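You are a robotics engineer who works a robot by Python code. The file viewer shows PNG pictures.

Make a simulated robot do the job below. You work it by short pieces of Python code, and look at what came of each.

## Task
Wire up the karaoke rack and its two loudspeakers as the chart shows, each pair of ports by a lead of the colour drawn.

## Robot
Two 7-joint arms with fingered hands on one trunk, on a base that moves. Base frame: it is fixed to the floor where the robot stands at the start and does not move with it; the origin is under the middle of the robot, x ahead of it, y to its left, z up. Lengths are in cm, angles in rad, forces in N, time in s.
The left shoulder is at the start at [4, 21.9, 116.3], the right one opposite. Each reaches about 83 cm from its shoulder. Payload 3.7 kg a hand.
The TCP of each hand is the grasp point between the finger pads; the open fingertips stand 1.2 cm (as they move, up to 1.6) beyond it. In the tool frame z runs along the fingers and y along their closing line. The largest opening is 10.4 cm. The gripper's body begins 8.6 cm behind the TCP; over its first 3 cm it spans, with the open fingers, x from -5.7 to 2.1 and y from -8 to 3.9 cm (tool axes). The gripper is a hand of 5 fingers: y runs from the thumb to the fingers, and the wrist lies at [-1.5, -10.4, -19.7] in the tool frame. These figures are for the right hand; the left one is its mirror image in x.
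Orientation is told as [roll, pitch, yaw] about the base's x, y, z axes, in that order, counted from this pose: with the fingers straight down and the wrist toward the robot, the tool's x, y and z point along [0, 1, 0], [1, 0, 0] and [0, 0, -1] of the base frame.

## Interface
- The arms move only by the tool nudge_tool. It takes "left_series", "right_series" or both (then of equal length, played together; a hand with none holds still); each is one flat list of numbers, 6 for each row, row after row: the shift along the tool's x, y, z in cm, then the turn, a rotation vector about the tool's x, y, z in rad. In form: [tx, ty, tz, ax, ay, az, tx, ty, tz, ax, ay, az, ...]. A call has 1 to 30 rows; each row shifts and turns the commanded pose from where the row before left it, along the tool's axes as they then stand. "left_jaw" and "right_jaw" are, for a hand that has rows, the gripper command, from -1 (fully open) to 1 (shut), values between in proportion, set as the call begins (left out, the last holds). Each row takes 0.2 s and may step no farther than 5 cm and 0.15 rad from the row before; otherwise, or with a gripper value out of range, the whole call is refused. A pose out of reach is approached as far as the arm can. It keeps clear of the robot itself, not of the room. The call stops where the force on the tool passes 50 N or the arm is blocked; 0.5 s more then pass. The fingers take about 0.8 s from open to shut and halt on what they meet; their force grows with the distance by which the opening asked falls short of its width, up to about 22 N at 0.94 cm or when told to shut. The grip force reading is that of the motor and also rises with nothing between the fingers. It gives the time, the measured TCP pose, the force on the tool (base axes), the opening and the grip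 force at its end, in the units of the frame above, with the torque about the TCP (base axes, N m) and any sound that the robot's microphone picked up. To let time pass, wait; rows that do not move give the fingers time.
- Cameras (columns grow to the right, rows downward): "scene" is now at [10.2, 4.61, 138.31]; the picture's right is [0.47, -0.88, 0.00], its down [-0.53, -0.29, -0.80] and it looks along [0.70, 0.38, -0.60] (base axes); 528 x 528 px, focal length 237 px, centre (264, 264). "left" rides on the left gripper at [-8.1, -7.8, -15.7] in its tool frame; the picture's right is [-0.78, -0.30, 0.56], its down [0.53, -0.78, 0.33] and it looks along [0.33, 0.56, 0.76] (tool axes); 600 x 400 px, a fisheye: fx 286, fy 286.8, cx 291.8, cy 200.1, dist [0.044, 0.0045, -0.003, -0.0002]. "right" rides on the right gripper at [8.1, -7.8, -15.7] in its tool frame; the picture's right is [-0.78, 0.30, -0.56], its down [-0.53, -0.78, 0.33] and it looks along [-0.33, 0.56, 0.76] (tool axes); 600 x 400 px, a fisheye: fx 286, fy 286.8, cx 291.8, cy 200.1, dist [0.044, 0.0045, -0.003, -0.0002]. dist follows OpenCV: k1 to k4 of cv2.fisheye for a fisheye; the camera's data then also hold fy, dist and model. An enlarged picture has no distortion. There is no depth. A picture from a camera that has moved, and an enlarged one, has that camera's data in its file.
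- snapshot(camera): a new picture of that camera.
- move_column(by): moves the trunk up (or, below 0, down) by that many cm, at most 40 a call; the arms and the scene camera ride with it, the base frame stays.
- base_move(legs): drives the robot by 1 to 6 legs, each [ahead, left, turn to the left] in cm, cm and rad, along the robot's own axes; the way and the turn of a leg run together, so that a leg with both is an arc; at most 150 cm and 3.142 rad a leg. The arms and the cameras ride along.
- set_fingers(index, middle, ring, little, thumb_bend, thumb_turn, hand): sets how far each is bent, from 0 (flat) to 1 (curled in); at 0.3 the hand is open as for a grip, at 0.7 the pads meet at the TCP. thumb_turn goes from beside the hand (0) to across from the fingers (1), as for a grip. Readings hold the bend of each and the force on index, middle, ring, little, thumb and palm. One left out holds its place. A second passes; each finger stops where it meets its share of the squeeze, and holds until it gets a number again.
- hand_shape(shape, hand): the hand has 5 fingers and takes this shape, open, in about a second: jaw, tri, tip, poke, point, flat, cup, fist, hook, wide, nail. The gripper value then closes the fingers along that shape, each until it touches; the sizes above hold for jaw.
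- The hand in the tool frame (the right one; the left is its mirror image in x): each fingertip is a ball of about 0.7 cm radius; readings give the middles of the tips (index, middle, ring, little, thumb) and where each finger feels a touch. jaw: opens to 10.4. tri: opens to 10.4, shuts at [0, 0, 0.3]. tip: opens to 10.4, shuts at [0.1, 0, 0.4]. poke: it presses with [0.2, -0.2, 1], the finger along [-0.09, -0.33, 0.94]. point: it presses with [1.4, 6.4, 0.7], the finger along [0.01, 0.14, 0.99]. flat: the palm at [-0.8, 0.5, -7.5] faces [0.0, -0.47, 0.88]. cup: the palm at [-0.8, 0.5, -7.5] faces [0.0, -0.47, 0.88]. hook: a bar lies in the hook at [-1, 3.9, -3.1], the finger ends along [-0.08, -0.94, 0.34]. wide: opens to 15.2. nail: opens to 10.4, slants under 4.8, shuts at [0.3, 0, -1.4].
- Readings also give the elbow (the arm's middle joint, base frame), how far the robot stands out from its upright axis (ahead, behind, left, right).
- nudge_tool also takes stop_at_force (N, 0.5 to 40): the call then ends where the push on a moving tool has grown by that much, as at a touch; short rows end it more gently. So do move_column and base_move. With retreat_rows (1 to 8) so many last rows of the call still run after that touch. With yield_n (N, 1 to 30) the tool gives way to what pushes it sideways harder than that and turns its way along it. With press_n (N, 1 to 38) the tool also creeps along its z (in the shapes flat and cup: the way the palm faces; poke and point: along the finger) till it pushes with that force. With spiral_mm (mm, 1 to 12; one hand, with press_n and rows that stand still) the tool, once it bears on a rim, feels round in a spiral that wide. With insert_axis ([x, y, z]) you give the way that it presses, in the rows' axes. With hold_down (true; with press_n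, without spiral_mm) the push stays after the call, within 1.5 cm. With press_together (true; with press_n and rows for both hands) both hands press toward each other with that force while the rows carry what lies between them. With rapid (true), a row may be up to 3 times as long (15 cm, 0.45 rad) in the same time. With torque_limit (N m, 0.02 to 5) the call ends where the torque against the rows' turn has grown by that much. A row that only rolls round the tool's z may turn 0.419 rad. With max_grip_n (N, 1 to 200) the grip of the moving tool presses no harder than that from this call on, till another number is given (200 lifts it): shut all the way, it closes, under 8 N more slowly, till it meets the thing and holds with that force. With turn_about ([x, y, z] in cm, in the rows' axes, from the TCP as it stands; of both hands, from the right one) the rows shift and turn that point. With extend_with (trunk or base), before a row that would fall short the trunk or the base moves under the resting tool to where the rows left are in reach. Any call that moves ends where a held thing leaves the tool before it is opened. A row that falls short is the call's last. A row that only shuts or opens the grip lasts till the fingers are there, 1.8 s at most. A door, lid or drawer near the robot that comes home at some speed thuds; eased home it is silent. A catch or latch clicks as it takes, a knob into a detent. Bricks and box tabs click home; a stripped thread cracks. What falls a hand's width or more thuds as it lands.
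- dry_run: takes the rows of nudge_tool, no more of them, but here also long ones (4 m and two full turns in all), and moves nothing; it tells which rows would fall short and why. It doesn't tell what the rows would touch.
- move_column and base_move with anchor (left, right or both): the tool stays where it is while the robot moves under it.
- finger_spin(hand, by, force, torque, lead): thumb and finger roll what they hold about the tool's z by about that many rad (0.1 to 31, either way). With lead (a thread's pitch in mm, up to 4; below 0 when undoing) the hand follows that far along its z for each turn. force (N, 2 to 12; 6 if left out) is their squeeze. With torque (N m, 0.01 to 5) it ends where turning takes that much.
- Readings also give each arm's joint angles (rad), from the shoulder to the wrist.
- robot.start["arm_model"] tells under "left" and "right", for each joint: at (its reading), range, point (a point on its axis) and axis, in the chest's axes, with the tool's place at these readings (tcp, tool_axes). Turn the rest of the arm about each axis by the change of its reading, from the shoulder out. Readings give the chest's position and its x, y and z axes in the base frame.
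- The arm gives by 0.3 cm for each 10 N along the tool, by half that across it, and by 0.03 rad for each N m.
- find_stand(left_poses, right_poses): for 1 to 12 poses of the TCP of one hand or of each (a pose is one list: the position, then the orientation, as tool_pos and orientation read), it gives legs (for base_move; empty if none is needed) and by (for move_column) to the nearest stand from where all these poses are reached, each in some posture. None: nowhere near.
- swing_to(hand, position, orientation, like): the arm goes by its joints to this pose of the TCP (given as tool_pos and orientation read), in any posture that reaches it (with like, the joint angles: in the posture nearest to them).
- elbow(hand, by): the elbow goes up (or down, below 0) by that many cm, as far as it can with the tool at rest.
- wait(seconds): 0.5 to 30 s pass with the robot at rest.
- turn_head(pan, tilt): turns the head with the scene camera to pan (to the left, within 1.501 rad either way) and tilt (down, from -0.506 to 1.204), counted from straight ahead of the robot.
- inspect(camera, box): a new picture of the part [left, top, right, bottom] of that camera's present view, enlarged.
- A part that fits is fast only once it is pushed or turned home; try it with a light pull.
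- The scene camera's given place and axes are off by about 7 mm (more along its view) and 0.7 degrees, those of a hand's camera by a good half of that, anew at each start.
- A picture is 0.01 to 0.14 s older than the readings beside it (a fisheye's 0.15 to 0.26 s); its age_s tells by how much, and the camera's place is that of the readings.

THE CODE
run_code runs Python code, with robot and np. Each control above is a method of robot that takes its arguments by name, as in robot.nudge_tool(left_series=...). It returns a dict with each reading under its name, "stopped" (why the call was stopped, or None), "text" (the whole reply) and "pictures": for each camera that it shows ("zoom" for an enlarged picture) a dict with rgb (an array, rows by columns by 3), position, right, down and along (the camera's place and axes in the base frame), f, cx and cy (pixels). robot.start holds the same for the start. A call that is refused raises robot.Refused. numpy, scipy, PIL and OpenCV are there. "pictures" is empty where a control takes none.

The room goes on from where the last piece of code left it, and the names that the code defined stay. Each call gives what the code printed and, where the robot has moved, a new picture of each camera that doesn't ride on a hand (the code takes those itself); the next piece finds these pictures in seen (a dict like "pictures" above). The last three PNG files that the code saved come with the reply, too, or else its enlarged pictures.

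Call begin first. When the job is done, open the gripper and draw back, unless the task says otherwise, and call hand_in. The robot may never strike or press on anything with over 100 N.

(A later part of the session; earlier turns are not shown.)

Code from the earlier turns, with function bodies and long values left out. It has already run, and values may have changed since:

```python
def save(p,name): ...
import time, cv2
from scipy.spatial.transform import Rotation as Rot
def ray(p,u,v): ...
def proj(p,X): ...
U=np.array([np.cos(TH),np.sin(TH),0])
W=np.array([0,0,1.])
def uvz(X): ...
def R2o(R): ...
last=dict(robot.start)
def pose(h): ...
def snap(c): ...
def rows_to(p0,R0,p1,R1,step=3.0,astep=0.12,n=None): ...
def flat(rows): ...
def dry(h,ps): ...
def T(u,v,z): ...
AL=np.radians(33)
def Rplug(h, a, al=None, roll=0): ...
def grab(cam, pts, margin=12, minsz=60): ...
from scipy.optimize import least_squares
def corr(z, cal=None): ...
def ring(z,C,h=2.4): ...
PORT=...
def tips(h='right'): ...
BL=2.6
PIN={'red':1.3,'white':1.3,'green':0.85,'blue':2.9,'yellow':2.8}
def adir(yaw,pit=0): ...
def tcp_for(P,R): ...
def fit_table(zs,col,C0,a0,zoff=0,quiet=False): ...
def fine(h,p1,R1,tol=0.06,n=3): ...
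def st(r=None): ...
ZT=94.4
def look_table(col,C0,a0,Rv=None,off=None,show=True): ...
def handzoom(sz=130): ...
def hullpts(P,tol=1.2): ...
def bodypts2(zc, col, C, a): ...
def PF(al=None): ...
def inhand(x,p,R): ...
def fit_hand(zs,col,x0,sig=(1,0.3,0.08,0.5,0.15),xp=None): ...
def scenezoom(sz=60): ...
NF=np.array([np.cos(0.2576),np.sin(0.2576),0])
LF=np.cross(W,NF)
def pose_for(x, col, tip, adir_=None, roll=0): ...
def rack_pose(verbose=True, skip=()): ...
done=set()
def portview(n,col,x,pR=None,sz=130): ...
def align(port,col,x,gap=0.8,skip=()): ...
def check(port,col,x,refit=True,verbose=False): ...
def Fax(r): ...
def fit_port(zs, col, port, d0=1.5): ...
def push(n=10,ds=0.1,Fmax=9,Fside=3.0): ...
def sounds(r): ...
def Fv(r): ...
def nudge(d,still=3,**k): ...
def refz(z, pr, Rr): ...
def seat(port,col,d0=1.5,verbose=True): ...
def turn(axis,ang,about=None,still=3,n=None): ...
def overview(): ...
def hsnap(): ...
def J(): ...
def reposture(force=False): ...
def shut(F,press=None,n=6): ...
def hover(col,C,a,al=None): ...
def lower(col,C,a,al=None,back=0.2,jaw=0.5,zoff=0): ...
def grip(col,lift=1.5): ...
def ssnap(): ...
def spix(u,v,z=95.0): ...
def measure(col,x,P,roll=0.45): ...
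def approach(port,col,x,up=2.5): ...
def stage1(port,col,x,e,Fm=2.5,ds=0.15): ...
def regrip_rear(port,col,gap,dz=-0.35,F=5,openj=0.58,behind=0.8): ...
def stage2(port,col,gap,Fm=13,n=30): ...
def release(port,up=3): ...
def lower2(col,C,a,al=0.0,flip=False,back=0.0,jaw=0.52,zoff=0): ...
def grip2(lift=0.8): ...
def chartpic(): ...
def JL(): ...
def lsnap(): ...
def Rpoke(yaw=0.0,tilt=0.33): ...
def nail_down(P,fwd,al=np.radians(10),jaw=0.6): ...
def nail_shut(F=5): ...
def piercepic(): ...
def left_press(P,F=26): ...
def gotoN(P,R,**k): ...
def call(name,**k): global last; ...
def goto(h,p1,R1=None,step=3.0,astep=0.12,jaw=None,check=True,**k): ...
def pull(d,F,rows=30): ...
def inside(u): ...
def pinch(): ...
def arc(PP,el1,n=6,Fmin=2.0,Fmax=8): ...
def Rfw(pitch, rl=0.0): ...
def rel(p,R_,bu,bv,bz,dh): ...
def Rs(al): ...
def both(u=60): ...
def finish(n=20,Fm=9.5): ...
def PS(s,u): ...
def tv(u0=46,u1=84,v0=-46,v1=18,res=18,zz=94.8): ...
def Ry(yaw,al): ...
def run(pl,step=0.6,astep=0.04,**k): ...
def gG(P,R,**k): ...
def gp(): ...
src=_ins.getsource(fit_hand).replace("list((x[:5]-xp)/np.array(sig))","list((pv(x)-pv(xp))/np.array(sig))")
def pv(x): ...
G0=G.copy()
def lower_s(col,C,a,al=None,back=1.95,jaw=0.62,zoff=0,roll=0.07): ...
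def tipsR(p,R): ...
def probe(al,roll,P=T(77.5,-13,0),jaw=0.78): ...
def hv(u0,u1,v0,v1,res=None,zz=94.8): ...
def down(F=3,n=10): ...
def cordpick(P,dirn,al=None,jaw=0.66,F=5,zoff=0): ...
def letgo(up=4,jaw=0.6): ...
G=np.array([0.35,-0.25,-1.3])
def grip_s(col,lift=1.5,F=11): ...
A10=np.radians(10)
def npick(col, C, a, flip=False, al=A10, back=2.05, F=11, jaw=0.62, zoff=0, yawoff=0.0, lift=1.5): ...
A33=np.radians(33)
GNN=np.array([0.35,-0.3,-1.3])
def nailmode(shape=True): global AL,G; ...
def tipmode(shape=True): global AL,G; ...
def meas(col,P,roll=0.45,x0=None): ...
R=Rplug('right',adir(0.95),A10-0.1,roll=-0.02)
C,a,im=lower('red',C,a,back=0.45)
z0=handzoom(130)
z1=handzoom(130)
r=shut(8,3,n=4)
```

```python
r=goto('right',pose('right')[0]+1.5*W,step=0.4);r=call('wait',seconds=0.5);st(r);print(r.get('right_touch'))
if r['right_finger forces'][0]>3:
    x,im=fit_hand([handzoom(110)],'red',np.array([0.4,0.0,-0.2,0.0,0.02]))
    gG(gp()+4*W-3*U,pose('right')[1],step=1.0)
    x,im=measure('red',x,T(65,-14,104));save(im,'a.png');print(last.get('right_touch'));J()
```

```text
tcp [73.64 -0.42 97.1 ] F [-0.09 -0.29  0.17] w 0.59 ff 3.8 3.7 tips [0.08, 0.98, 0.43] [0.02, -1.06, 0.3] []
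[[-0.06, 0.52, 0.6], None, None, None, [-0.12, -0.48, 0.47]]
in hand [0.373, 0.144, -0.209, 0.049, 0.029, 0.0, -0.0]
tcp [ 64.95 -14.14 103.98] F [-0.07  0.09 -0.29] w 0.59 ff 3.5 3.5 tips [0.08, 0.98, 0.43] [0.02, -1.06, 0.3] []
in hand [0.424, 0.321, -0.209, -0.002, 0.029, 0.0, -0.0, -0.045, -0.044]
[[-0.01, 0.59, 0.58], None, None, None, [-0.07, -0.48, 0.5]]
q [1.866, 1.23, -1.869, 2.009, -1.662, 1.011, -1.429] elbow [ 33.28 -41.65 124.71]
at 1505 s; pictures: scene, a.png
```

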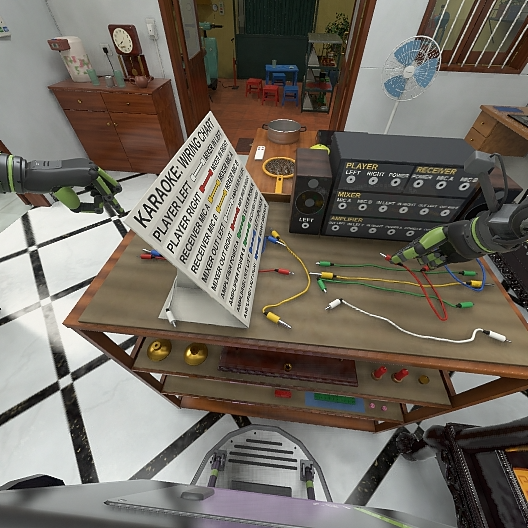

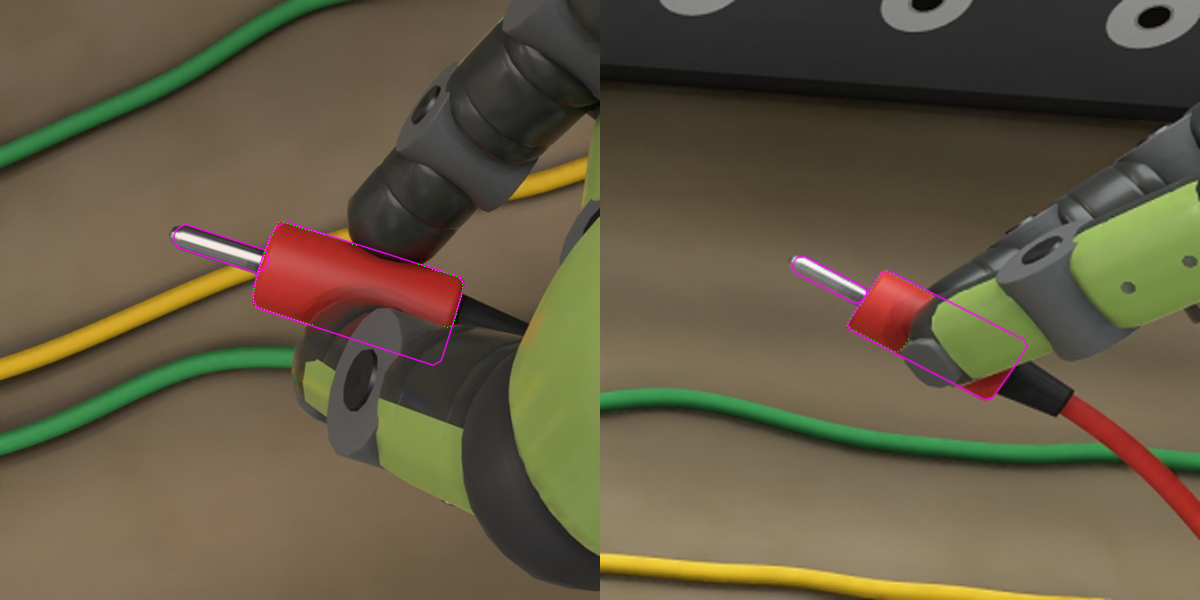

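```python
r=shut(8,n=3);st(r)
x,e,im=approach('AM_IR','red',x);save(np.hstack([im,cv2.resize(hsnap()['rgb'],(900,600))]),'a.png');st()
```

```text
tcp [ 64.95 -14.13 103.98] F [-0.36 -0.12 -0.36] w 0.59 ff 3.7 3.4 tips [0.08, 0.98, 0.43] [0.02, -1.06, 0.3] []
in hand [0.489, 0.189, -0.206, 0.015, 0.032, 0.0, 0.0]
rings ['PL_R', 'MX_A', 'MX_B', 'MX_IL', 'MX_IR', 'MX_OL', 'MX_OR', 'AM_OL', 'AM_IL', 'AM_IR', 'AM_PA', 'AM_PB'] shift [-0.14  0.09  0.01] rot [-0.0011, -0.0016, -0.0003] res 0.003
in hand [0.635, 0.006, -0.185, 0.007, 0.012, -0.0, 0.0]
tip-port [-0.44 -0.12 -0.25] dir [ 1.   -0.01 -0.02]
tcp [ 77.35 -14.73  98.55] F [-0.62  0.38 -0.02] w 0.6 ff 3.5 3.4 [0.08, 0.98, 0.43] [0.02, -1.06, 0.3] []
in hand [0.358, 0.151, -0.189, 0.015, 0.029, 0.0, -0.0]
tip-port [-0.49  0.11  0.24] dir [ 1. -0. -0.]
tcp [ 77.31 -14.81  98.31] F [ 0.17 -0.26  0.25] w 0.6 ff 3.3 3.4 [0.08, 0.98, 0.43] [0.02, -1.06, 0.3] []
in hand [0.53, 0.059, -0.176, 0.014, 0.024, -0.0, 0.0]
tip-port [-0.47 -0.   -0.06] dir [ 1.   -0.   -0.01]
q [1.716, 0.532, -1.986, 1.595, -2.175, 1.625, -0.241] elbow [ 49.52 -26.81 124.32]
tcp [ 77.31 -14.81  98.31] F [ 0.17 -0.26  0.25] w 0.6 ff 3.3 3.4 tips [0.08, 0.98, 0.43] [0.02, -1.06, 0.3] []
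at 1513 s; pictures: scene, a.png
```

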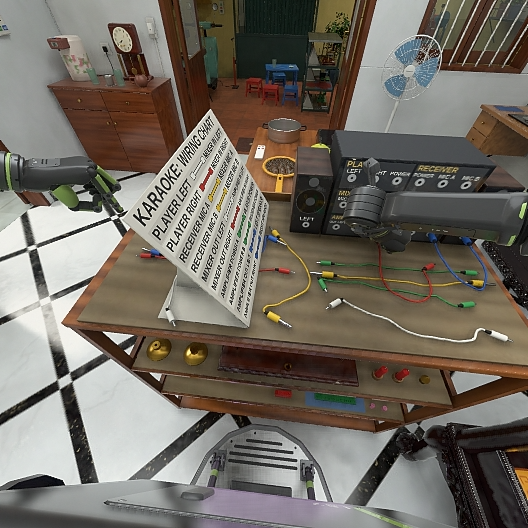

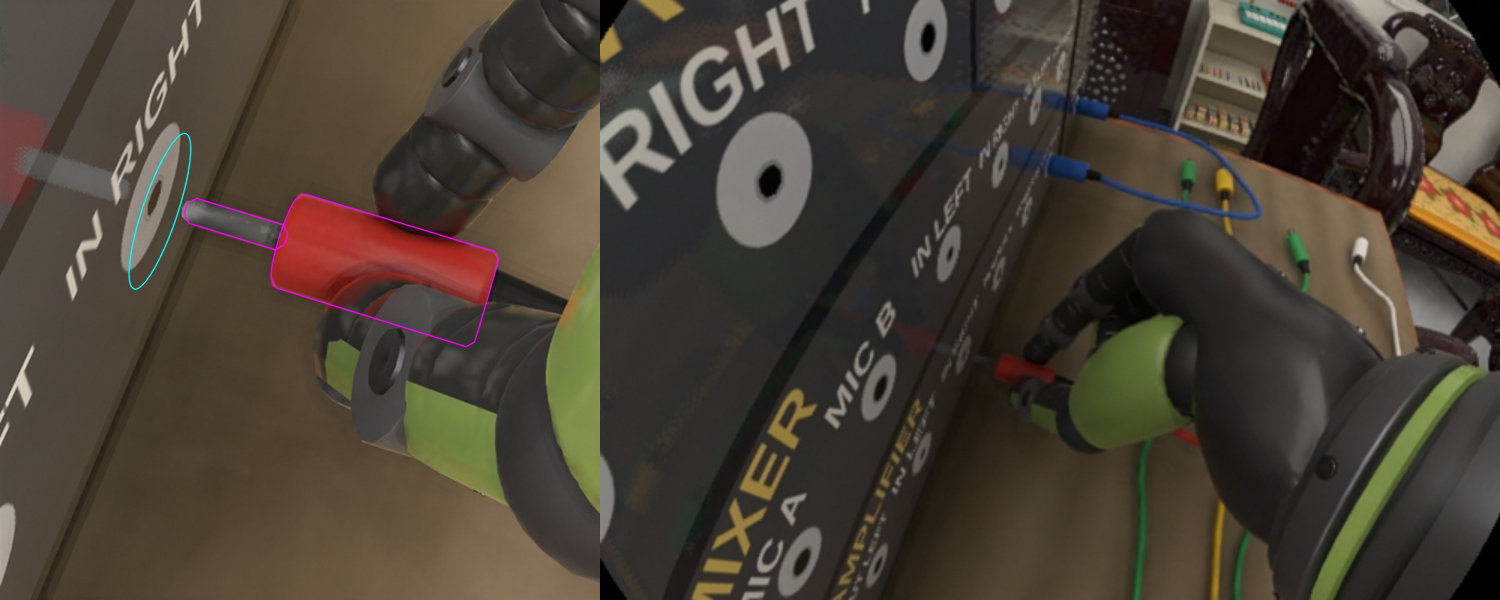

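```python
call('wait',seconds=0.5);s0=robot.snapshot(camera='right')['pictures']['right'];p,R=pose('right')
Bc=np.stack([s0['right'],s0['down'],s0['along']],1);MR=R.T@Bc;MP=R.T@(np.array(s0['position'])-p);print(MP,np.round(MR,4).tolist(),s0['right'])
def snap(c):
    s=robot.snapshot(camera=c)['pictures'][c]
    if c=='right':
        B=np.stack([s['right'],s['down'],s['along']],1);R=Rot.from_matrix(B@np.linalg.inv(MR)).as_matrix()
        last['right_tool_pos']=list(np.array(s['position'])-R@MP);last['right_orientation']=list(R2o(R))
    return s
for i in range(3):
    nudge([0,0,0.0],still=1);p1=pose('right')[0];snap('right');print(pose('right')[0]-p1)
    xx,im=fit_hand([handzoom(110)],'red',x,sig=(1,0.3,0.04,0.5,0.03))
```

```text
[  8.3   -7.65 -15.82] [[-0.7755, -0.5353, -0.3347], [0.2965, -0.7768, 0.5555], [-0.5574, 0.3316, 0.7612]] [-0.85 -0.52  0.08]
tcp [ 77.31 -14.81  98.32] F [ 0.11  0.01 -0.12] w 0.6 ff 3.4 3.3 [0.08, 0.98, 0.43] [0.02, -1.06, 0.3] []
[ 0.   -0.   -0.01]
in hand [0.532, 0.06, -0.168, 0.014, 0.023, -0.0, 0.0]
tcp [ 77.31 -14.81  98.32] F [ 0.02 -0.19 -0.23] w 0.6 ff 3.4 3.3 [0.08, 0.98, 0.43] [0.02, -1.06, 0.3] []
[ 0. -0.  0.]
in hand [0.532, 0.058, -0.169, 0.012, 0.021, -0.0, 0.0]
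tcp [ 77.31 -14.81  98.32] F [-0.24  0.17 -0.99] w 0.6 ff 3.4 3.4 [0.08, 0.98, 0.43] [0.02, -1.06, 0.3] []
[ 0.   -0.   -0.01]
in hand [0.532, 0.058, -0.17, 0.012, 0.021, -0.0, 0.0]
at 1515 s; pictures: scene, 2137_zoom.png, 2141_zoom.png, 2145_zoom.png
```

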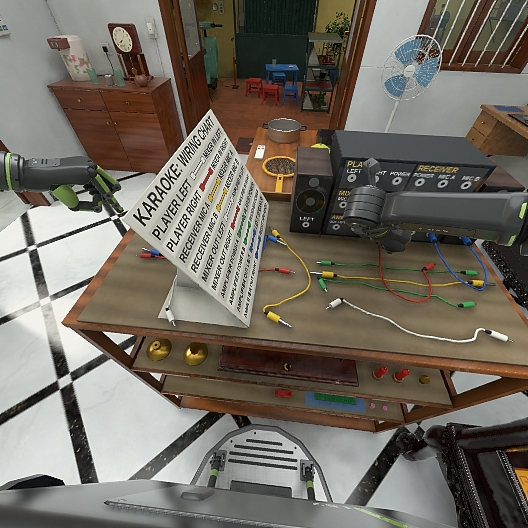

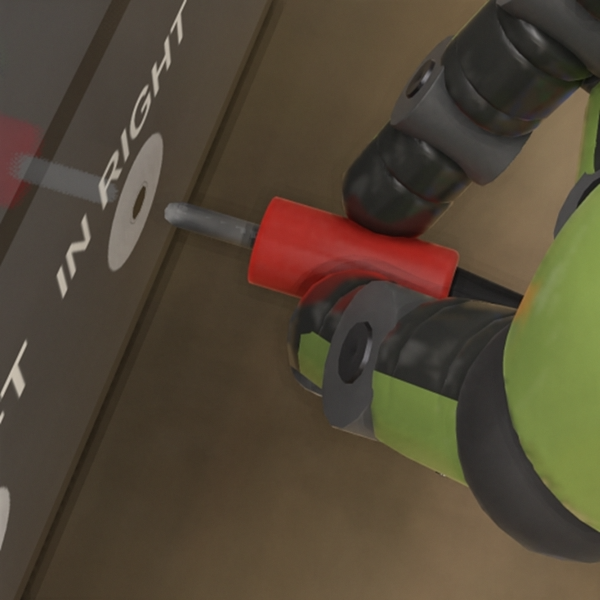

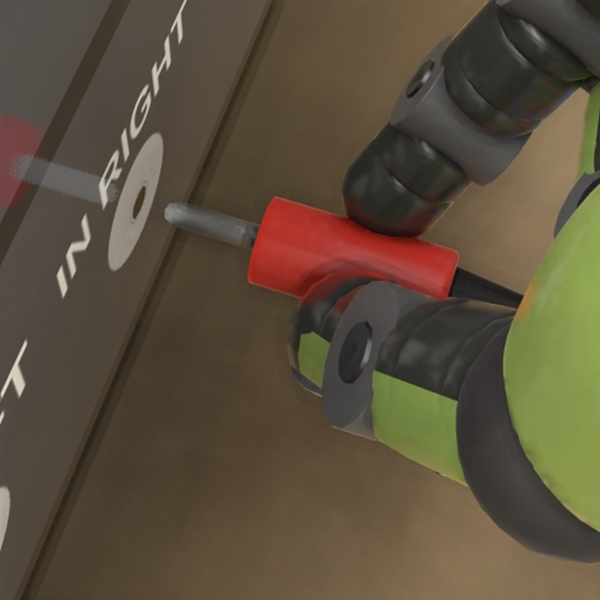

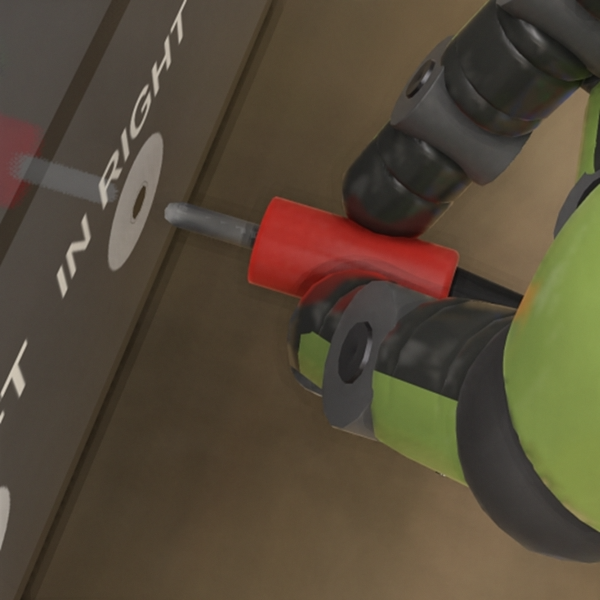

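```python
MP=np.array([8.1,-7.8,-15.7])
def handzoom(sz=130):
    snap('right');p,R=pose('right');a_=R@np.array([np.cos(AL),0,np.sin(AL)])
    return grab('right',[p+R@G+0.9*a_],minsz=sz)
def center(port,col,x,n=4,tol=0.06):
    for i in range(n):
        x,e=check(port,col,x)
        if np.hypot(e[1],e[2])<tol: break
        nudge([0,-e[1]*0.8,-e[2]*0.8],still=3)
    return x,e
x=np.array([0.45,0.15,-0.2,0.01,0.025])
x,e=center('AM_IR','red',x)
d=stage1('AM_IR','red',x,e,Fm=2.5,ds=0.12)
save(handzoom(120),'a.png')
```

```text
in hand [0.405, 0.285, -0.207, 0.02, 0.039, 0.0, -0.0]
tip-port [-0.48  0.06  0.15] dir [1.   0.   0.01]
tcp [ 77.26 -14.85  98.24] F [-0.46  0.23 -0.23] w 0.6 ff 3.4 3.3 [0.08, 0.98, 0.43] [0.02, -1.06, 0.3] []
in hand [0.407, 0.284, -0.212, 0.022, 0.041, 0.0, -0.0]
tip-port [-0.55  0.05 -0.04] dir [1.   0.   0.01]
tcp [ 77.27 -14.96  98.21] F [-0.33  0.17 -0.01] w 0.6 ff 3.4 3.5 [0.08, 0.98, 0.43] [0.02, -1.06, 0.3] []
in hand [0.408, 0.282, -0.222, 0.021, 0.041, 0.0, -0.0]
tip-port [-0.44  0.06 -0.05] dir [1.   0.01 0.01]
tcp [ 77.45 -14.92  98.21] F [-0.15 -0.22  0.15] w 0.6 ff 3.4 3.4 [0.08, 0.98, 0.43] [0.02, -1.06, 0.3] []
in hand [0.409, 0.277, -0.231, 0.019, 0.041, 0.0, -0.0]
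tip-port [-0.45 -0.1   0.03] dir [1.   0.   0.01]
tcp [ 77.35 -14.9   98.25] F [-0.15  0.1  -0.23] w 0.6 ff 3.3 3.3 [0.08, 0.98, 0.43] [0.02, -1.06, 0.3] []
  depth -0.42 F [ 0.34  0.48 -0.03] 0.6 3.3 []
  depth -0.21 F [ 0.12 -0.13  0.07] 0.6 3.3 []
  depth -0.17 F [ 0.14 -0.08 -0.13] 0.6 3.4 []
  depth -0.11 F [ 0.17  0.05 -0.15] 0.6 3.5 []
STOPPED nudge_tool stopped in row 4 (right hand): the held thing left the tool; the commanded pose is now the measured one
  depth 0.1 F [-1.45  0.05  0.26] 0.01 0.0 ['stopped in row 4 (right hand): the held thing left the tool; the commanded pose is now the measured one']
at 1524 s; pictures: scene, a.png
```

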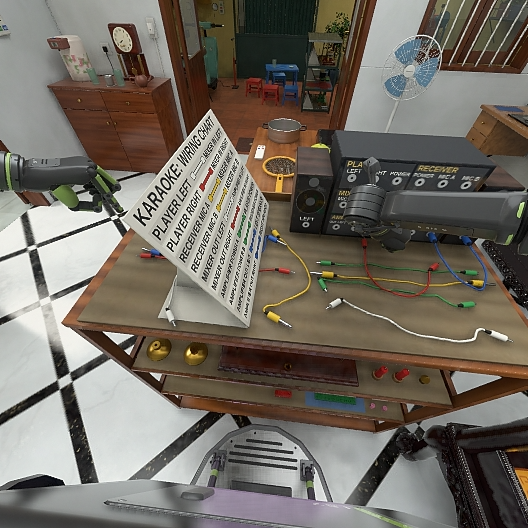

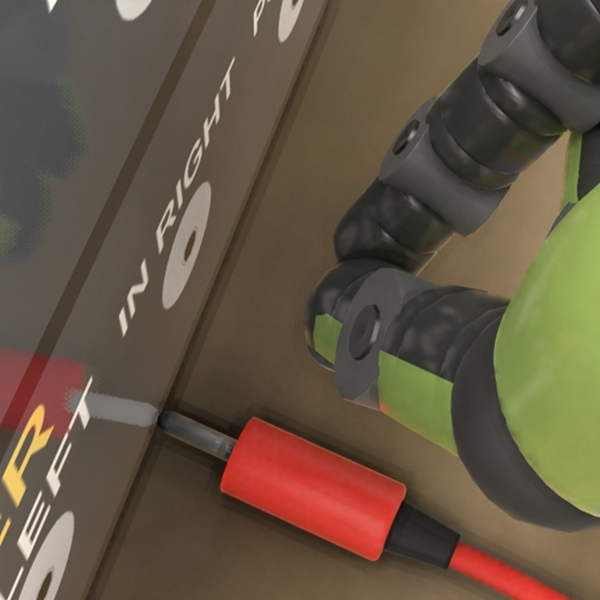

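```python
goto('right',pose('right')[0]+3*W-2*U,jaw=0.55)
nailmode();AL=np.radians(31)
C,a,im=hover('red',T(78.2,-13,95),adir(0.0));save(hv(64,82,-26,-2),'a.png')
```

```text
red C [ 78.48 -12.72  95.  ] yaw -0.116 medres 0.009
at 1528 s; pictures: scene, a.png
```

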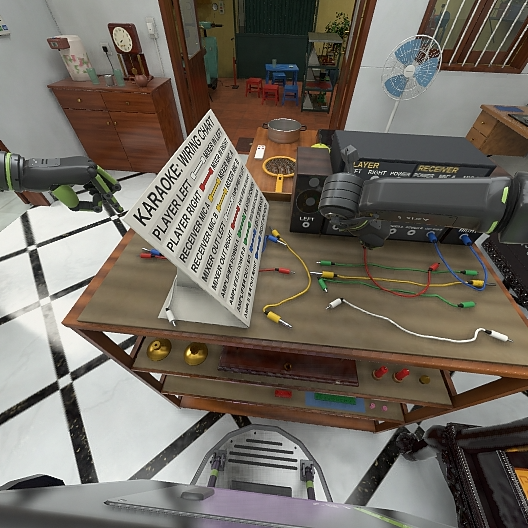

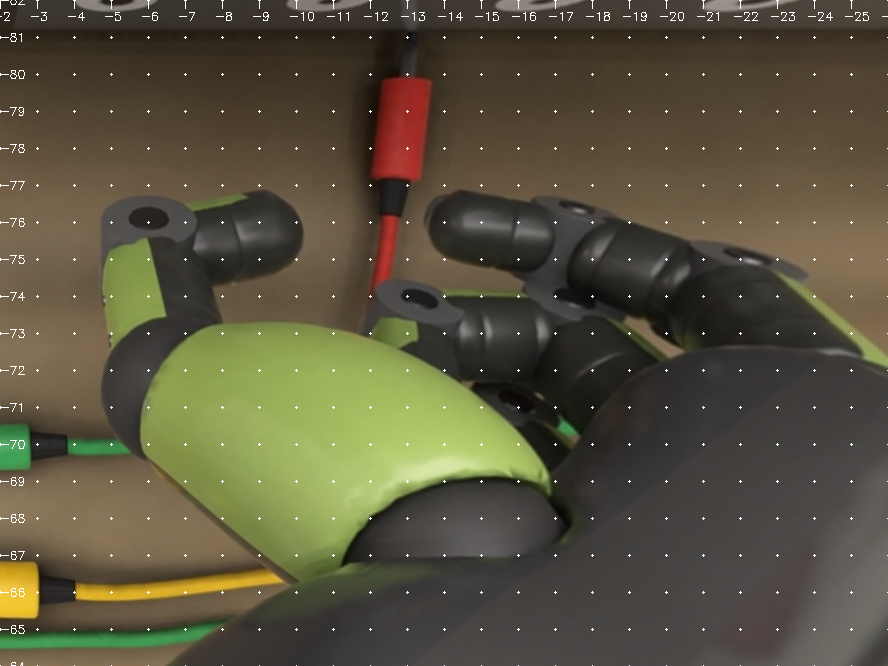

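```python
def npick(col,C,a,flip=False,al=None,back=0.6,F=10,jaw=0.55,zoff=0,yawoff=0.0,lift=1.5,roll=-0.02):
    # nail pinch; back: distance behind the body's middle; flip: tool x points from the pin to the cord
    sg=-1 if flip else 1
    def RR(a): return Rplug('right',Rot.from_rotvec(W*yawoff).apply(sg*a),al,roll=roll)
    R=RR(a);P=C-back*a;P[2]=ZT+0.75+zoff
    d=dry('right',[(tcp_for(P,R)+5*W,R),(tcp_for(P,R),R)])
    if not d['text'].startswith('every'): print(d['text'][:500]);raise RuntimeError('dry')
    gG(P+5*W,R,jaw=jaw,astep=0.1);r=gG(P+2.0*W,R,step=0.6,stop_at_force=4,check=False)
    if r['stopped']: raise RuntimeError('touch')
    call('wait',seconds=0.5)
    for it in range(2):
        z=grab('right',[C],minsz=130)
        try: C,a,im=fit_table([z],col,C,a,zoff=zoff)
        except RuntimeError: im=z['rgb'];print('not seen')
        R=RR(a);P=C-back*a;P[2]=ZT+0.75+zoff
        p,R0=pose('right');call('nudge_tool',right_series=flat(rows_to(p,R0,tcp_for(P,R)+(1.0,0.35)[it]*W,R,0.5,0.08)+[[0]*6]*3),stop_at_force=5)
    z0=handzoom(130)
    r=down(3.5,10);print('down',tips()[[0,4],2],r['right_finger forces'])
    r=shut(5,4);st(r);print(r.get('right_touch'))
    r=shut(F,3,n=5);st(r);print(r.get('right_touch'))
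    r=goto('right',pose('right')[0]+lift*W,step=0.4)
    r=call('wait',seconds=0.5);st(r);print(r.get('right_touch'))
    return np.hstack([z0['rgb'],handzoom(130)['rgb']])
im=npick('red',C,a,yawoff=0.1);save(im,'a.png');J()
```

```text
red C [ 78.32 -12.75  95.  ] yaw -0.115 medres 0.015
red C [ 78.36 -12.58  95.  ] yaw -0.114 medres 0.01
down [95.07 95.15] [0.0, 0.0, 0.0, 0.1, 3.8, 0.0]
tcp [ 78.19 -12.96  93.77] F [-0.43  0.38  3.59] w 0.48 ff 6.8 8.3 tips [0.39, 0.78, -1.32] [0.38, -1.29, -1.54] []
[[0.31, 0.36, -1.28], None, None, None, [0.22, -0.97, -1.33]]
tcp [ 78.17 -12.98  93.77] F [-0.08  0.12  3.63] w 0.47 ff 11.8 11.2 tips [0.39, 0.78, -1.32] [0.38, -1.29, -1.54] []
[[0.33, 0.43, -1.23], None, None, None, [0.37, -0.8, -1.37]]
tcp [ 78.01 -12.93  95.14] F [-0.11 -0.21 -0.42] w 0.38 ff 5.5 5.5 tips [0.39, 0.78, -1.32] [0.32, -1.38, -1.45] []
[[0.3, 0.3, -1.16], None, None, None, [0.24, -0.77, -1.28]]
q [1.641, 0.449, -1.995, 1.506, -2.208, 1.613, -0.218] elbow [ 50.5  -24.24 122.53]
at 1541 s; pictures: scene, a.png
```

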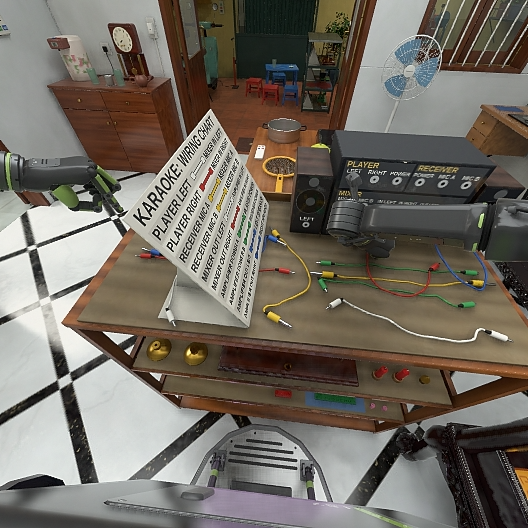

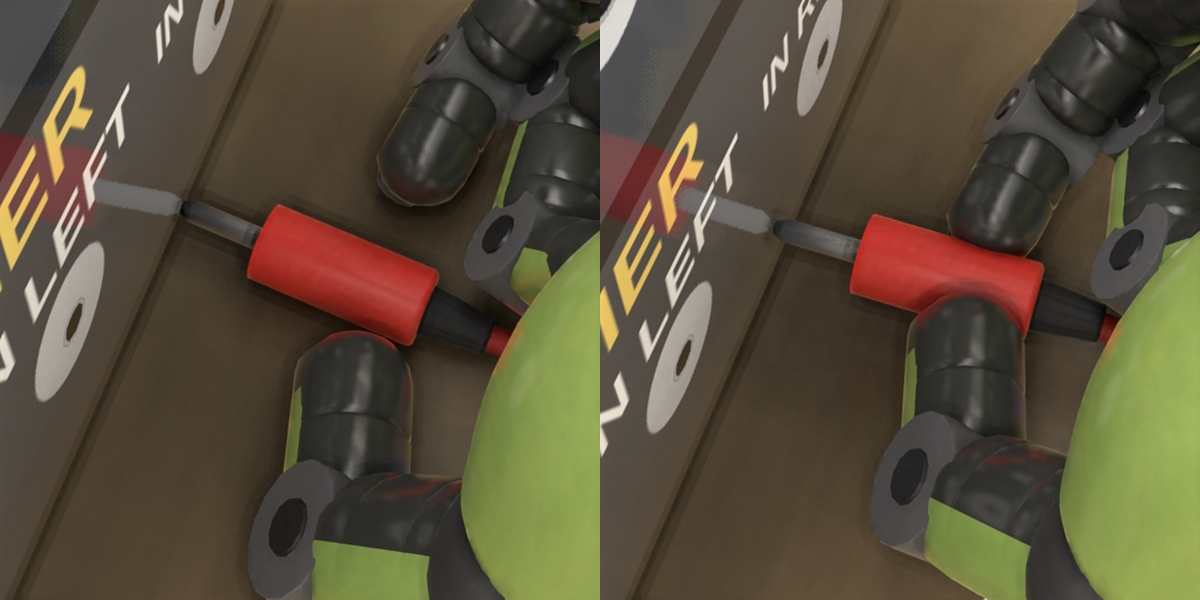

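```python
SOFF=0.3
exec(src.replace("0.002 if zc['cam']=='right' else 0.3","0.002 if zc['cam']=='right' else SOFF"))
def scene_fix(verbose=True):
    ob=[]
    for grp in (['PL_L','PL_R','PL_P','MX_A','MX_B','MX_IL','AM_OL','AM_IL','AM_IR'],['RC_P','RC_A','RC_B','MX_IR','MX_OL','MX_OR','AM_PA','AM_PB']):
        z=grab('scene',[PORT[n] for n in grp],margin=10);zc=corr(z)
        for n in grp:
            if n in done: continue
            try: b,im=ring(zc,PORT[n],2.0)
            except Exception: b=None
            if b is not None and np.linalg.norm(b[0]-PORT[n])<1.2 and 2.75<b[1]<3.7: ob.append((n,ray(zc,*proj(zc,b[0]))))
    o0=ob[0][1][0]
    def res(y):
        D=Rot.from_rotvec(y[3:]).as_matrix();o=[]
        for n,(o_,d) in ob: o+=list(np.cross(PORT[n]-o_-y[:3],D@d)/0.03)
        return np.array(o+list(y[:3]/0.15)+list(y[3:]/0.005))
    s_=least_squares(res,np.zeros(6),loss='soft_l1');y=s_.x
    if verbose: print('scene rings',len(ob),'shift',uvz(y[:3]),'rot',np.round(y[3:],4).tolist(),'res',round(np.abs(s_.fun[:-6]).mean()*0.03,3))
    return y
def measure2(col,x0,P=T(70,-12,110),roll=0.45,move=True):
    global SOFF
    if move:
        s=snap('scene');d=P-s['position'];a_=np.cross(W,d);a_/=np.linalg.norm(a_);R=Rplug('right',a_,roll=roll)
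        dd=dry('right',[(tcp_for(P,R),R)])
        if not dd['text'].startswith('every'): print(dd['text'][:400]);raise RuntimeError('dry')
        r=gG(P,R,step=1.2,astep=0.08)
    call('wait',seconds=1);st()
    pr,Rr=rack_pose();zr=refz(handzoom(120),pr,Rr)
    y=scene_fix();zs=grab('scene',[pr+Rr@G+Rr@PF()[:,0]*1.2],minsz=50);D=Rot.from_rotvec(y[3:]).as_matrix()
    zs['position']=np.array(zs['position'])+y[:3]
    for k in ['right','down','along']: zs[k]=D@np.array(zs[k])
    zs['tp'],zs['tR']=pr,Rr
    x,_=fit_hand([zr],col,x0,sig=(0.5,0.3,0.3,0.4,0.1))
    SOFF=0.3;x,_=fit_hand([zr,zs],col,x,sig=(0.5,0.3,0.3,0.4,0.2))
    SOFF=0.02;x,im=fit_hand([zr,zs],col,x,sig=(1,1,1,0.4,0.3));SOFF=0.3
    return x,im
gG(gp()+5*W-6*U,pose('right')[1],step=1.0)
x,im=measure2('red',np.array([0.55,0,-0.1,0.05,0]));save(im,'a.png');print(last.get('right_touch'))
```

```text
tcp [ 69.81 -11.53 108.62] F [-0.14  0.2   0.  ] w 0.42 ff 5.1 5.0 tips [0.39, 0.78, -1.32] [0.37, -1.39, -1.5] []
rings ['PL_L', 'PL_R', 'PL_P', 'RC_P', 'RC_A', 'RC_B', 'MX_A', 'MX_B', 'MX_IL', 'MX_IR', 'MX_OL', 'MX_OR', 'AM_OL', 'AM_IL', 'AM_IR', 'AM_PA', 'AM_PB', 'SP_L'] shift [ 0.09  0.   -0.01] rot [-0.0007, 0.0001, -0.0023] res 0.005
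scene rings 11 shift [-0.03  0.1  -0.02] rot [-0.0015, 0.0006, -0.0003] res 0.005
in hand [0.629, 0.127, -0.16, -0.065, -0.003, 0.0, -0.0]
in hand [0.632, 0.141, -0.13, -0.042, 0.042, 0.0, 0.0, 0.047, -0.135]
in hand [0.638, 0.073, -0.265, -0.039, 0.041, 0.0, 0.0, -0.012, -0.014]
[[0.35, 0.24, -1.16], None, None, None, [0.33, -0.81, -1.26]]
at 1548 s; pictures: scene, a.png
```

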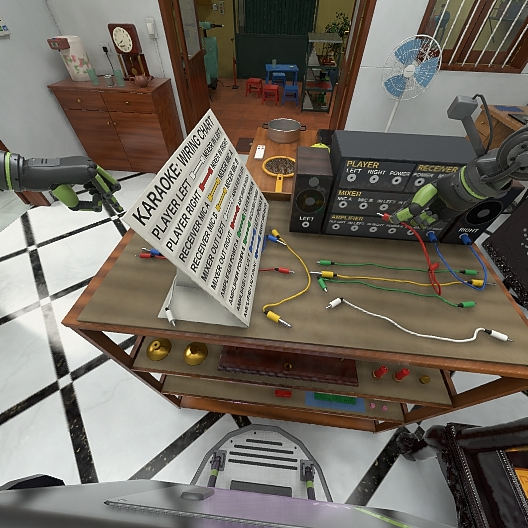

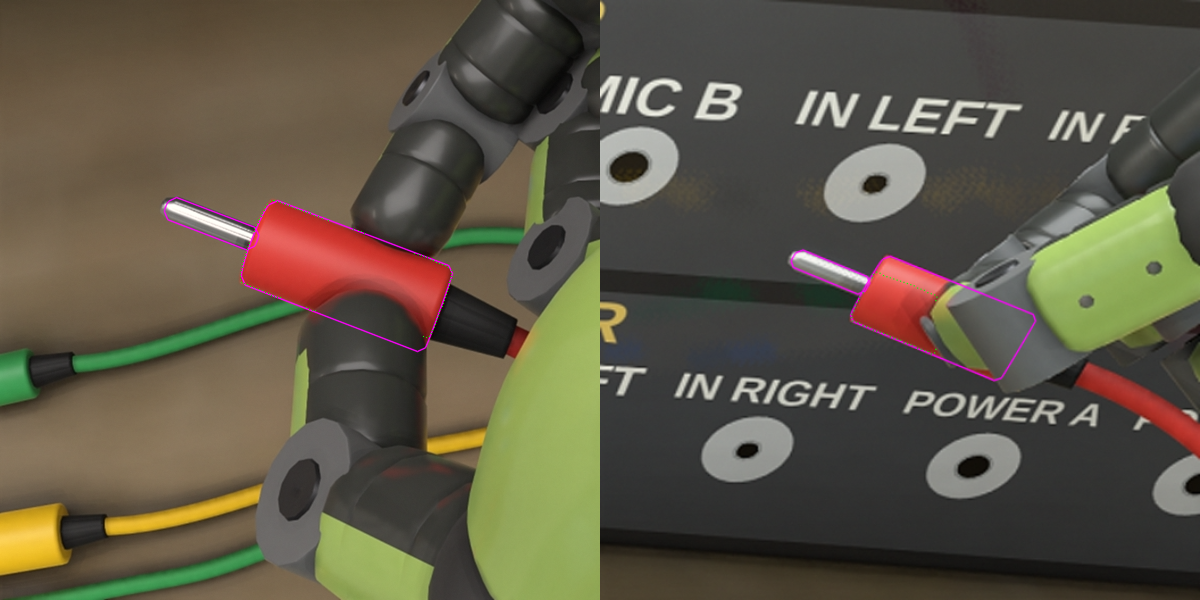

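```python
def check2(port,col,xm,fit=True):
    pr,Rr=rack_pose(False);x=xm
    if fit:
        import io,contextlib
        with contextlib.redirect_stdout(io.StringIO()): x,im=fit_hand([handzoom(115)],col,xm,sig=(1,0.3,0.01,0.5,0.008))
    C,a=inhand(x,pr,Rr);d=C+a*(BL/2+PIN[col])-PORT[port];e=np.array([d@NF,d@LF,d[2]])
    print('tip-port',e,'dir',np.array([a@NF,a@LF,a[2]])[1:],'dx',np.round((x-xm)[[0,1,3]],2));return x,e,a
def qn(d,still=3,**k):
    p,R=pose('right');d=d[0]*NF+d[1]*LF+d[2]*W;n=max(1,int(np.ceil(np.linalg.norm(d)/0.5)))
    return call('nudge_tool',right_series=flat([list(R.T@d/n)+[0,0,0]]*n+[[0]*6]*still),**k)
def approach2(port,col,xm,up=2.5,side=0.0,roll=0.0):
    p1,R=pose_for(xm,col,PORT[port]-NF*5+up*W+side*LF,roll=roll);p2,R=pose_for(xm,col,PORT[port]-NF*1.2,roll=roll)
    dd=dry('right',[(p1,R),(p2,R),(p2+NF*(PIN[col]+1.2),R)])
    if not dd['text'].startswith('every'): print(dd['text'][:400]);raise RuntimeError('dry')
    goto('right',p1,R,step=1.5,astep=0.08);r=goto('right',p2,R,step=0.5,stop_at_force=4,check=False)
    if r['stopped']: raise RuntimeError('touch')
    call('wait',seconds=0.5)
    pr,Rr=rack_pose(False);p,R0=pose('right');pt,Rt=pose_for(xm,col,PORT[port]-NF*0.5,roll=roll)
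    call('nudge_tool',right_series=flat(rows_to(p,R0,p+(pt-pr),Rt@Rr.T@R0,0.5,0.05)+[[0]*6]*3))
    for i in range(4):
        x,e,a=check2(port,col,xm)
        if np.hypot(e[1],e[2])<0.07: break
        qn([0,-e[1]*0.7,-e[2]*0.7])
    J();st();return x,e
def enter(port,col,xm,e,Fm=2.5,dmax=None,n=30):
    dmax=PIN[col] if dmax is None else dmax
    for i in range(n):
        k=0.6 if e[0]<0.1 else 0.0;F=Fv(last)
        lat=-e[1:]*k if e[0]<0.1 else np.clip(F[1:]*0.05,-.08,.08)
        r=qn([min(0.25,max(0.1,-e[0]-0.15)) if e[0]<0.2 else 0.13,lat[0],lat[1]]);F=Fv(r)
        print('F',F,'w',r['right_gripper_width'],r['right_finger forces'][0],sounds(r),end=' ')
        if r['stopped']: break
        x,e,a=check2(port,col,xm)
        if F[0]<-(1.0 if e[0]<0.2 else Fm) or e[0]>dmax or sounds(r): break
    return x,e
xm=x.copy()
x,e=approach2('AM_IR','red',xm)
x,e=enter('AM_IR','red',xm,e)
save(handzoom(120),'a.png')
```

```text
tip-port [-0.61  0.35  0.07] dir [0.09 0.01] dx [-0.06  0.08  0.09]
tip-port [-0.56 -0.3  -0.07] dir [-0.    0.01] dx [ 0.02 -0.04 -0.  ]
tip-port [-0.6   0.19  0.05] dir [0.05 0.01] dx [-0.02  0.03  0.05]
tip-port [-0.52  0.05 -0.02] dir [0.05 0.  ] dx [-0.02  0.03  0.05]
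q [1.676, 0.552, -1.972, 1.576, -2.199, 1.58, -0.319] elbow [ 49.31 -27.16 122.99]
tcp [ 77.68 -15.21  96.82] F [ 0.22  0.21 -0.01] w 0.42 ff 4.0 4.3 tips [0.39, 0.78, -1.32] [0.32, -1.38, -1.52] []
F [-0.19  0.16 -0.08] w 0.42 4.0 [] tip-port [-0.42 -0.04  0.05] dir [0.05 0.01] dx [-0.02  0.03  0.05]
F [-0.28  0.12 -0.19] w 0.42 4.1 [] tip-port [-0.06 -0.01 -0.06] dir [0.05 0.01] dx [-0.02  0.03  0.05]
F [ 0.26 -0.02  0.1 ] w 0.42 4.1 [] tip-port [ 0.04 -0.03 -0.03] dir [0.05 0.01] dx [-0.03  0.04  0.05]
F [-0.32 -0.07  0.12] w 0.42 4.1 [] tip-port [ 0.13 -0.01 -0.04] dir [0.05 0.01] dx [-0.04  0.04  0.05]
F [-1.2   0.13 -0.06] w 0.42 4.1 [] tip-port [0.2  0.03 0.05] dir [0.07 0.01] dx [-0.06  0.04  0.07]
at 1562 s; pictures: scene, a.png
```

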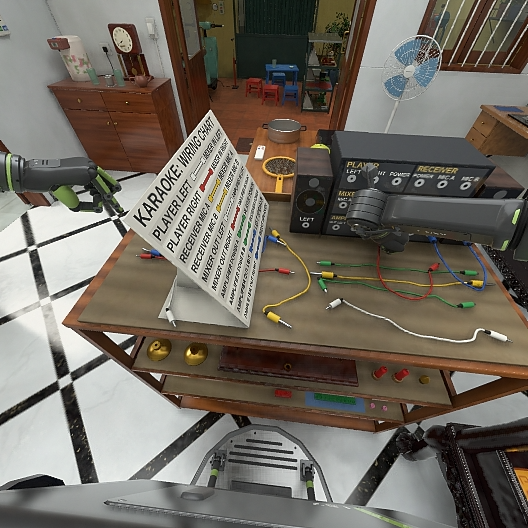

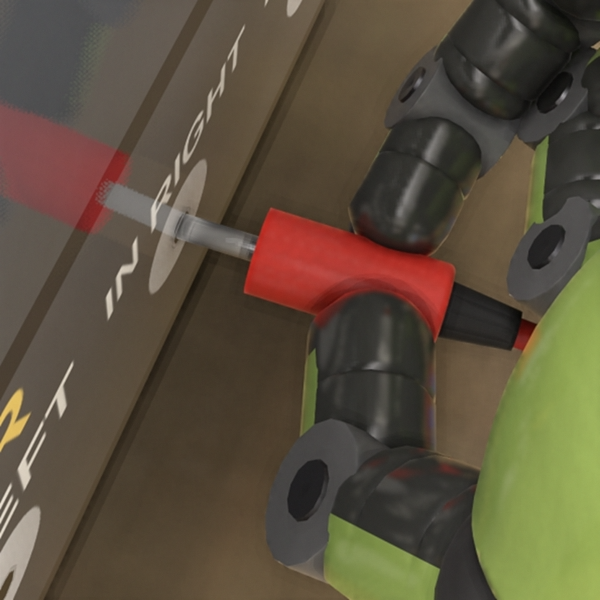

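```python
def pushin(port,col,xm,Fm=3.5,n=8,ds=0.1,a=None):
    for i in range(n):
        F=Fv(last);lat=np.clip(F[1:]*0.05,-.08,.08)
        if a is not None: lat[0]+=np.clip((a@LF)*1.5,-0.1,0.1)
        r=qn([ds,lat[0],lat[1]]);F=Fv(r)
        print('F',F,'w',r['right_gripper_width'],r['right_finger forces'][0],sounds(r),end=' ')
        if r['stopped']: break
        x,e,a=check2(port,col,xm)
        if F[0]<-Fm or sounds(r) or abs(x[0]-xm[0])>0.5: break
    return x,e
x,e=pushin('AM_IR','red',xm,Fm=3.2,a=NF+0.07*LF)
save(handzoom(120),'a.png')
```

```text
F [-0.73 -0.19 -0.12] w 0.42 4.2 [] tip-port [0.2  0.04 0.04] dir [0.05 0.  ] dx [-0.05  0.04  0.05]
F [-2.16 -1.02 -0.21] w 0.43 6.9 [] tip-port [0.27 0.05 0.07] dir [-0.    0.01] dx [-0.08  0.04 -0.  ]
F [-2.65 -0.79 -0.23] w 0.46 8.9 [] tip-port [0.34 0.03 0.02] dir [0.01 0.01] dx [-0.07  0.05  0.01]
F [-2.93 -1.14 -0.28] w 0.41 9.2 [] tip-port [0.35 0.02 0.02] dir [0.02 0.01] dx [-0.1   0.07  0.02]
F [-2.8  -0.06 -0.23] w 0.41 9.1 [] tip-port [ 0.55 -0.01 -0.05] dir [0.03 0.  ] dx [-0.12  0.08  0.03]
F [-4.13  0.18 -0.02] w 0.41 9.3 [] tip-port [ 0.64  0.01 -0.06] dir [0.04 0.  ] dx [-0.12  0.08  0.04]
at 1568 s; pictures: scene, a.png
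```

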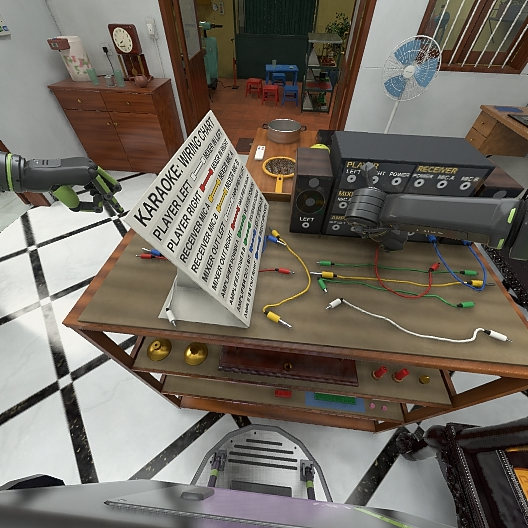

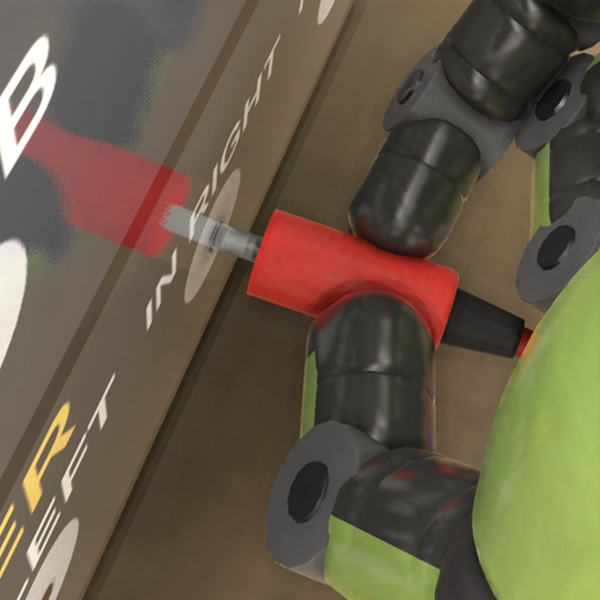

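```python
x,e=pushin('AM_IR','red',xm,Fm=11,n=14,ds=0.12)
save(handzoom(120),'a.png')
```

```text
F [-5.72 -0.14  0.41] w 0.41 9.4 [] tip-port [ 0.64 -0.01 -0.1 ] dir [0.02 0.  ] dx [-0.14  0.07  0.02]
F [-6.49 -0.56  0.06] w 0.41 11.0 [] tip-port [ 0.94 -0.17 -0.09] dir [0.01 0.  ] dx [-0.18  0.07  0.01]
F [-7.46 -1.15  0.41] w 0.44 11.3 [] tip-port [ 0.95 -0.13 -0.05] dir [0.01 0.  ] dx [-0.18  0.06  0.01]
F [-7.84 -0.86  0.26] w 0.44 11.0 [] tip-port [ 0.86 -0.01 -0.09] dir [0.01 0.  ] dx [-0.22  0.05  0.01]
F [-9.4  -0.36  1.27] w 0.45 11.7 [] tip-port [ 0.84 -0.02 -0.07] dir [0. 0.] dx [-0.27  0.05  0.  ]
F [-9.1   0.6   0.89] w 0.45 10.7 [] tip-port [ 1.06 -0.17 -0.04] dir [0.01 0.  ] dx [-0.38  0.08  0.01]
F [-8.09 -0.29  0.97] w 0.44 10.2 [] tip-port [0.89 0.01 0.01] dir [0. 0.] dx [-0.54  0.1   0.  ]
at 1574 s; pictures: scene, a.png
```

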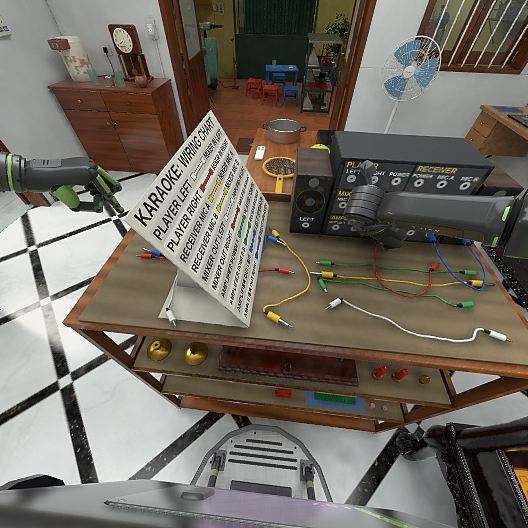

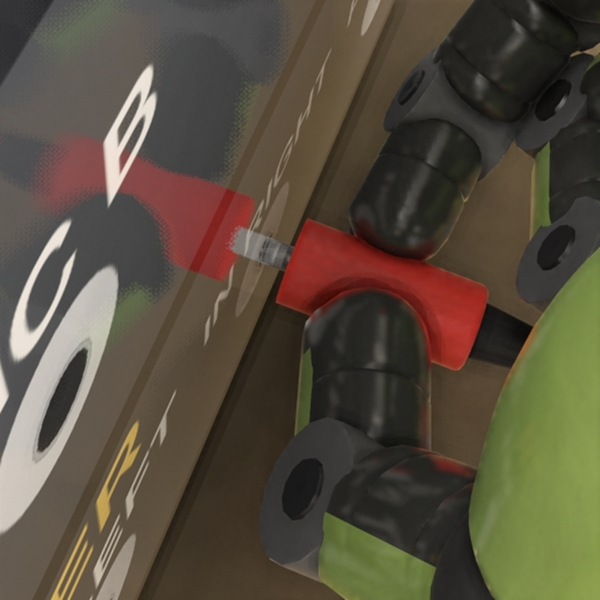

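```python
def rear(x,F=6,behind=0.8,dz=-0.03):
    F0=Fv(last);qn([max(-0.5,F0[0]*0.045),0,0],still=2)
    with contextlib.redirect_stdout(io.StringIO()): x,_=fit_hand([handzoom(115)],COL,x,sig=(1,0.3,0.01,0.5,0.008))
    call('nudge_tool',right_series=[0]*24,right_jaw=0.58)
    qn([x[0]-BL/2-behind,0,x[2]+dz],still=3)
    z0=handzoom(130);r=shut(F);st(r);print(r.get('right_touch'))
    return np.hstack([z0['rgb'],handzoom(130)['rgb']])
import io,contextlib
def home(gap,Fm=15,n=24):
    r=last;u0=pose('right')[0]@NF;ok=False
    for i in range(n):
        F=Fv(r);r=qn([0.15,np.clip(F[1]*0.05,-.1,.1),np.clip(F[2]*0.05,-.1,.1)],still=3);F=Fv(r);du=pose('right')[0]@NF-u0
        print(round(du,2),'F',F,'w',r['right_gripper_width'],r['right_finger forces'][0],r['right_finger forces'][4],sounds(r))
        if r['stopped']: break
        if sounds(r): ok=True;break
        if F[0]<-Fm or np.hypot(*F[1:])>4 or du>gap+1.3: break
    return ok
COL='red'
im=rear(x);save(im,'b.png')
ok=home(0.45);save(handzoom(130),'a.png')
```

```text
tcp [ 77.47 -15.12  96.48] F [-0.26  0.09  0.08] w 0.19 ff 5.0 3.2 tips [0.37, 0.49, -1.42] [0.32, -1.21, -1.53] []
[[0.56, 0.0, -0.84], None, None, None, [0.27, -0.63, -1.35]]
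-0.05 F [-2.53 -0.99  0.51] w 0.13 6.6 3.6 []
-0.04 F [-4.98 -0.72  0.02] w 0.12 8.5 3.3 []
-0.03 F [-7.66 -1.17 -0.3 ] w 0.13 11.3 3.6 []
0.2 F [-11.12  -0.66  -0.04] w 0.15 13.1 4.4 []
0.43 F [-8.39 -1.22 -0.16] w 0.16 12.2 4.0 ['heard: snap']
at 1585 s; pictures: scene, b.png, a.png
```

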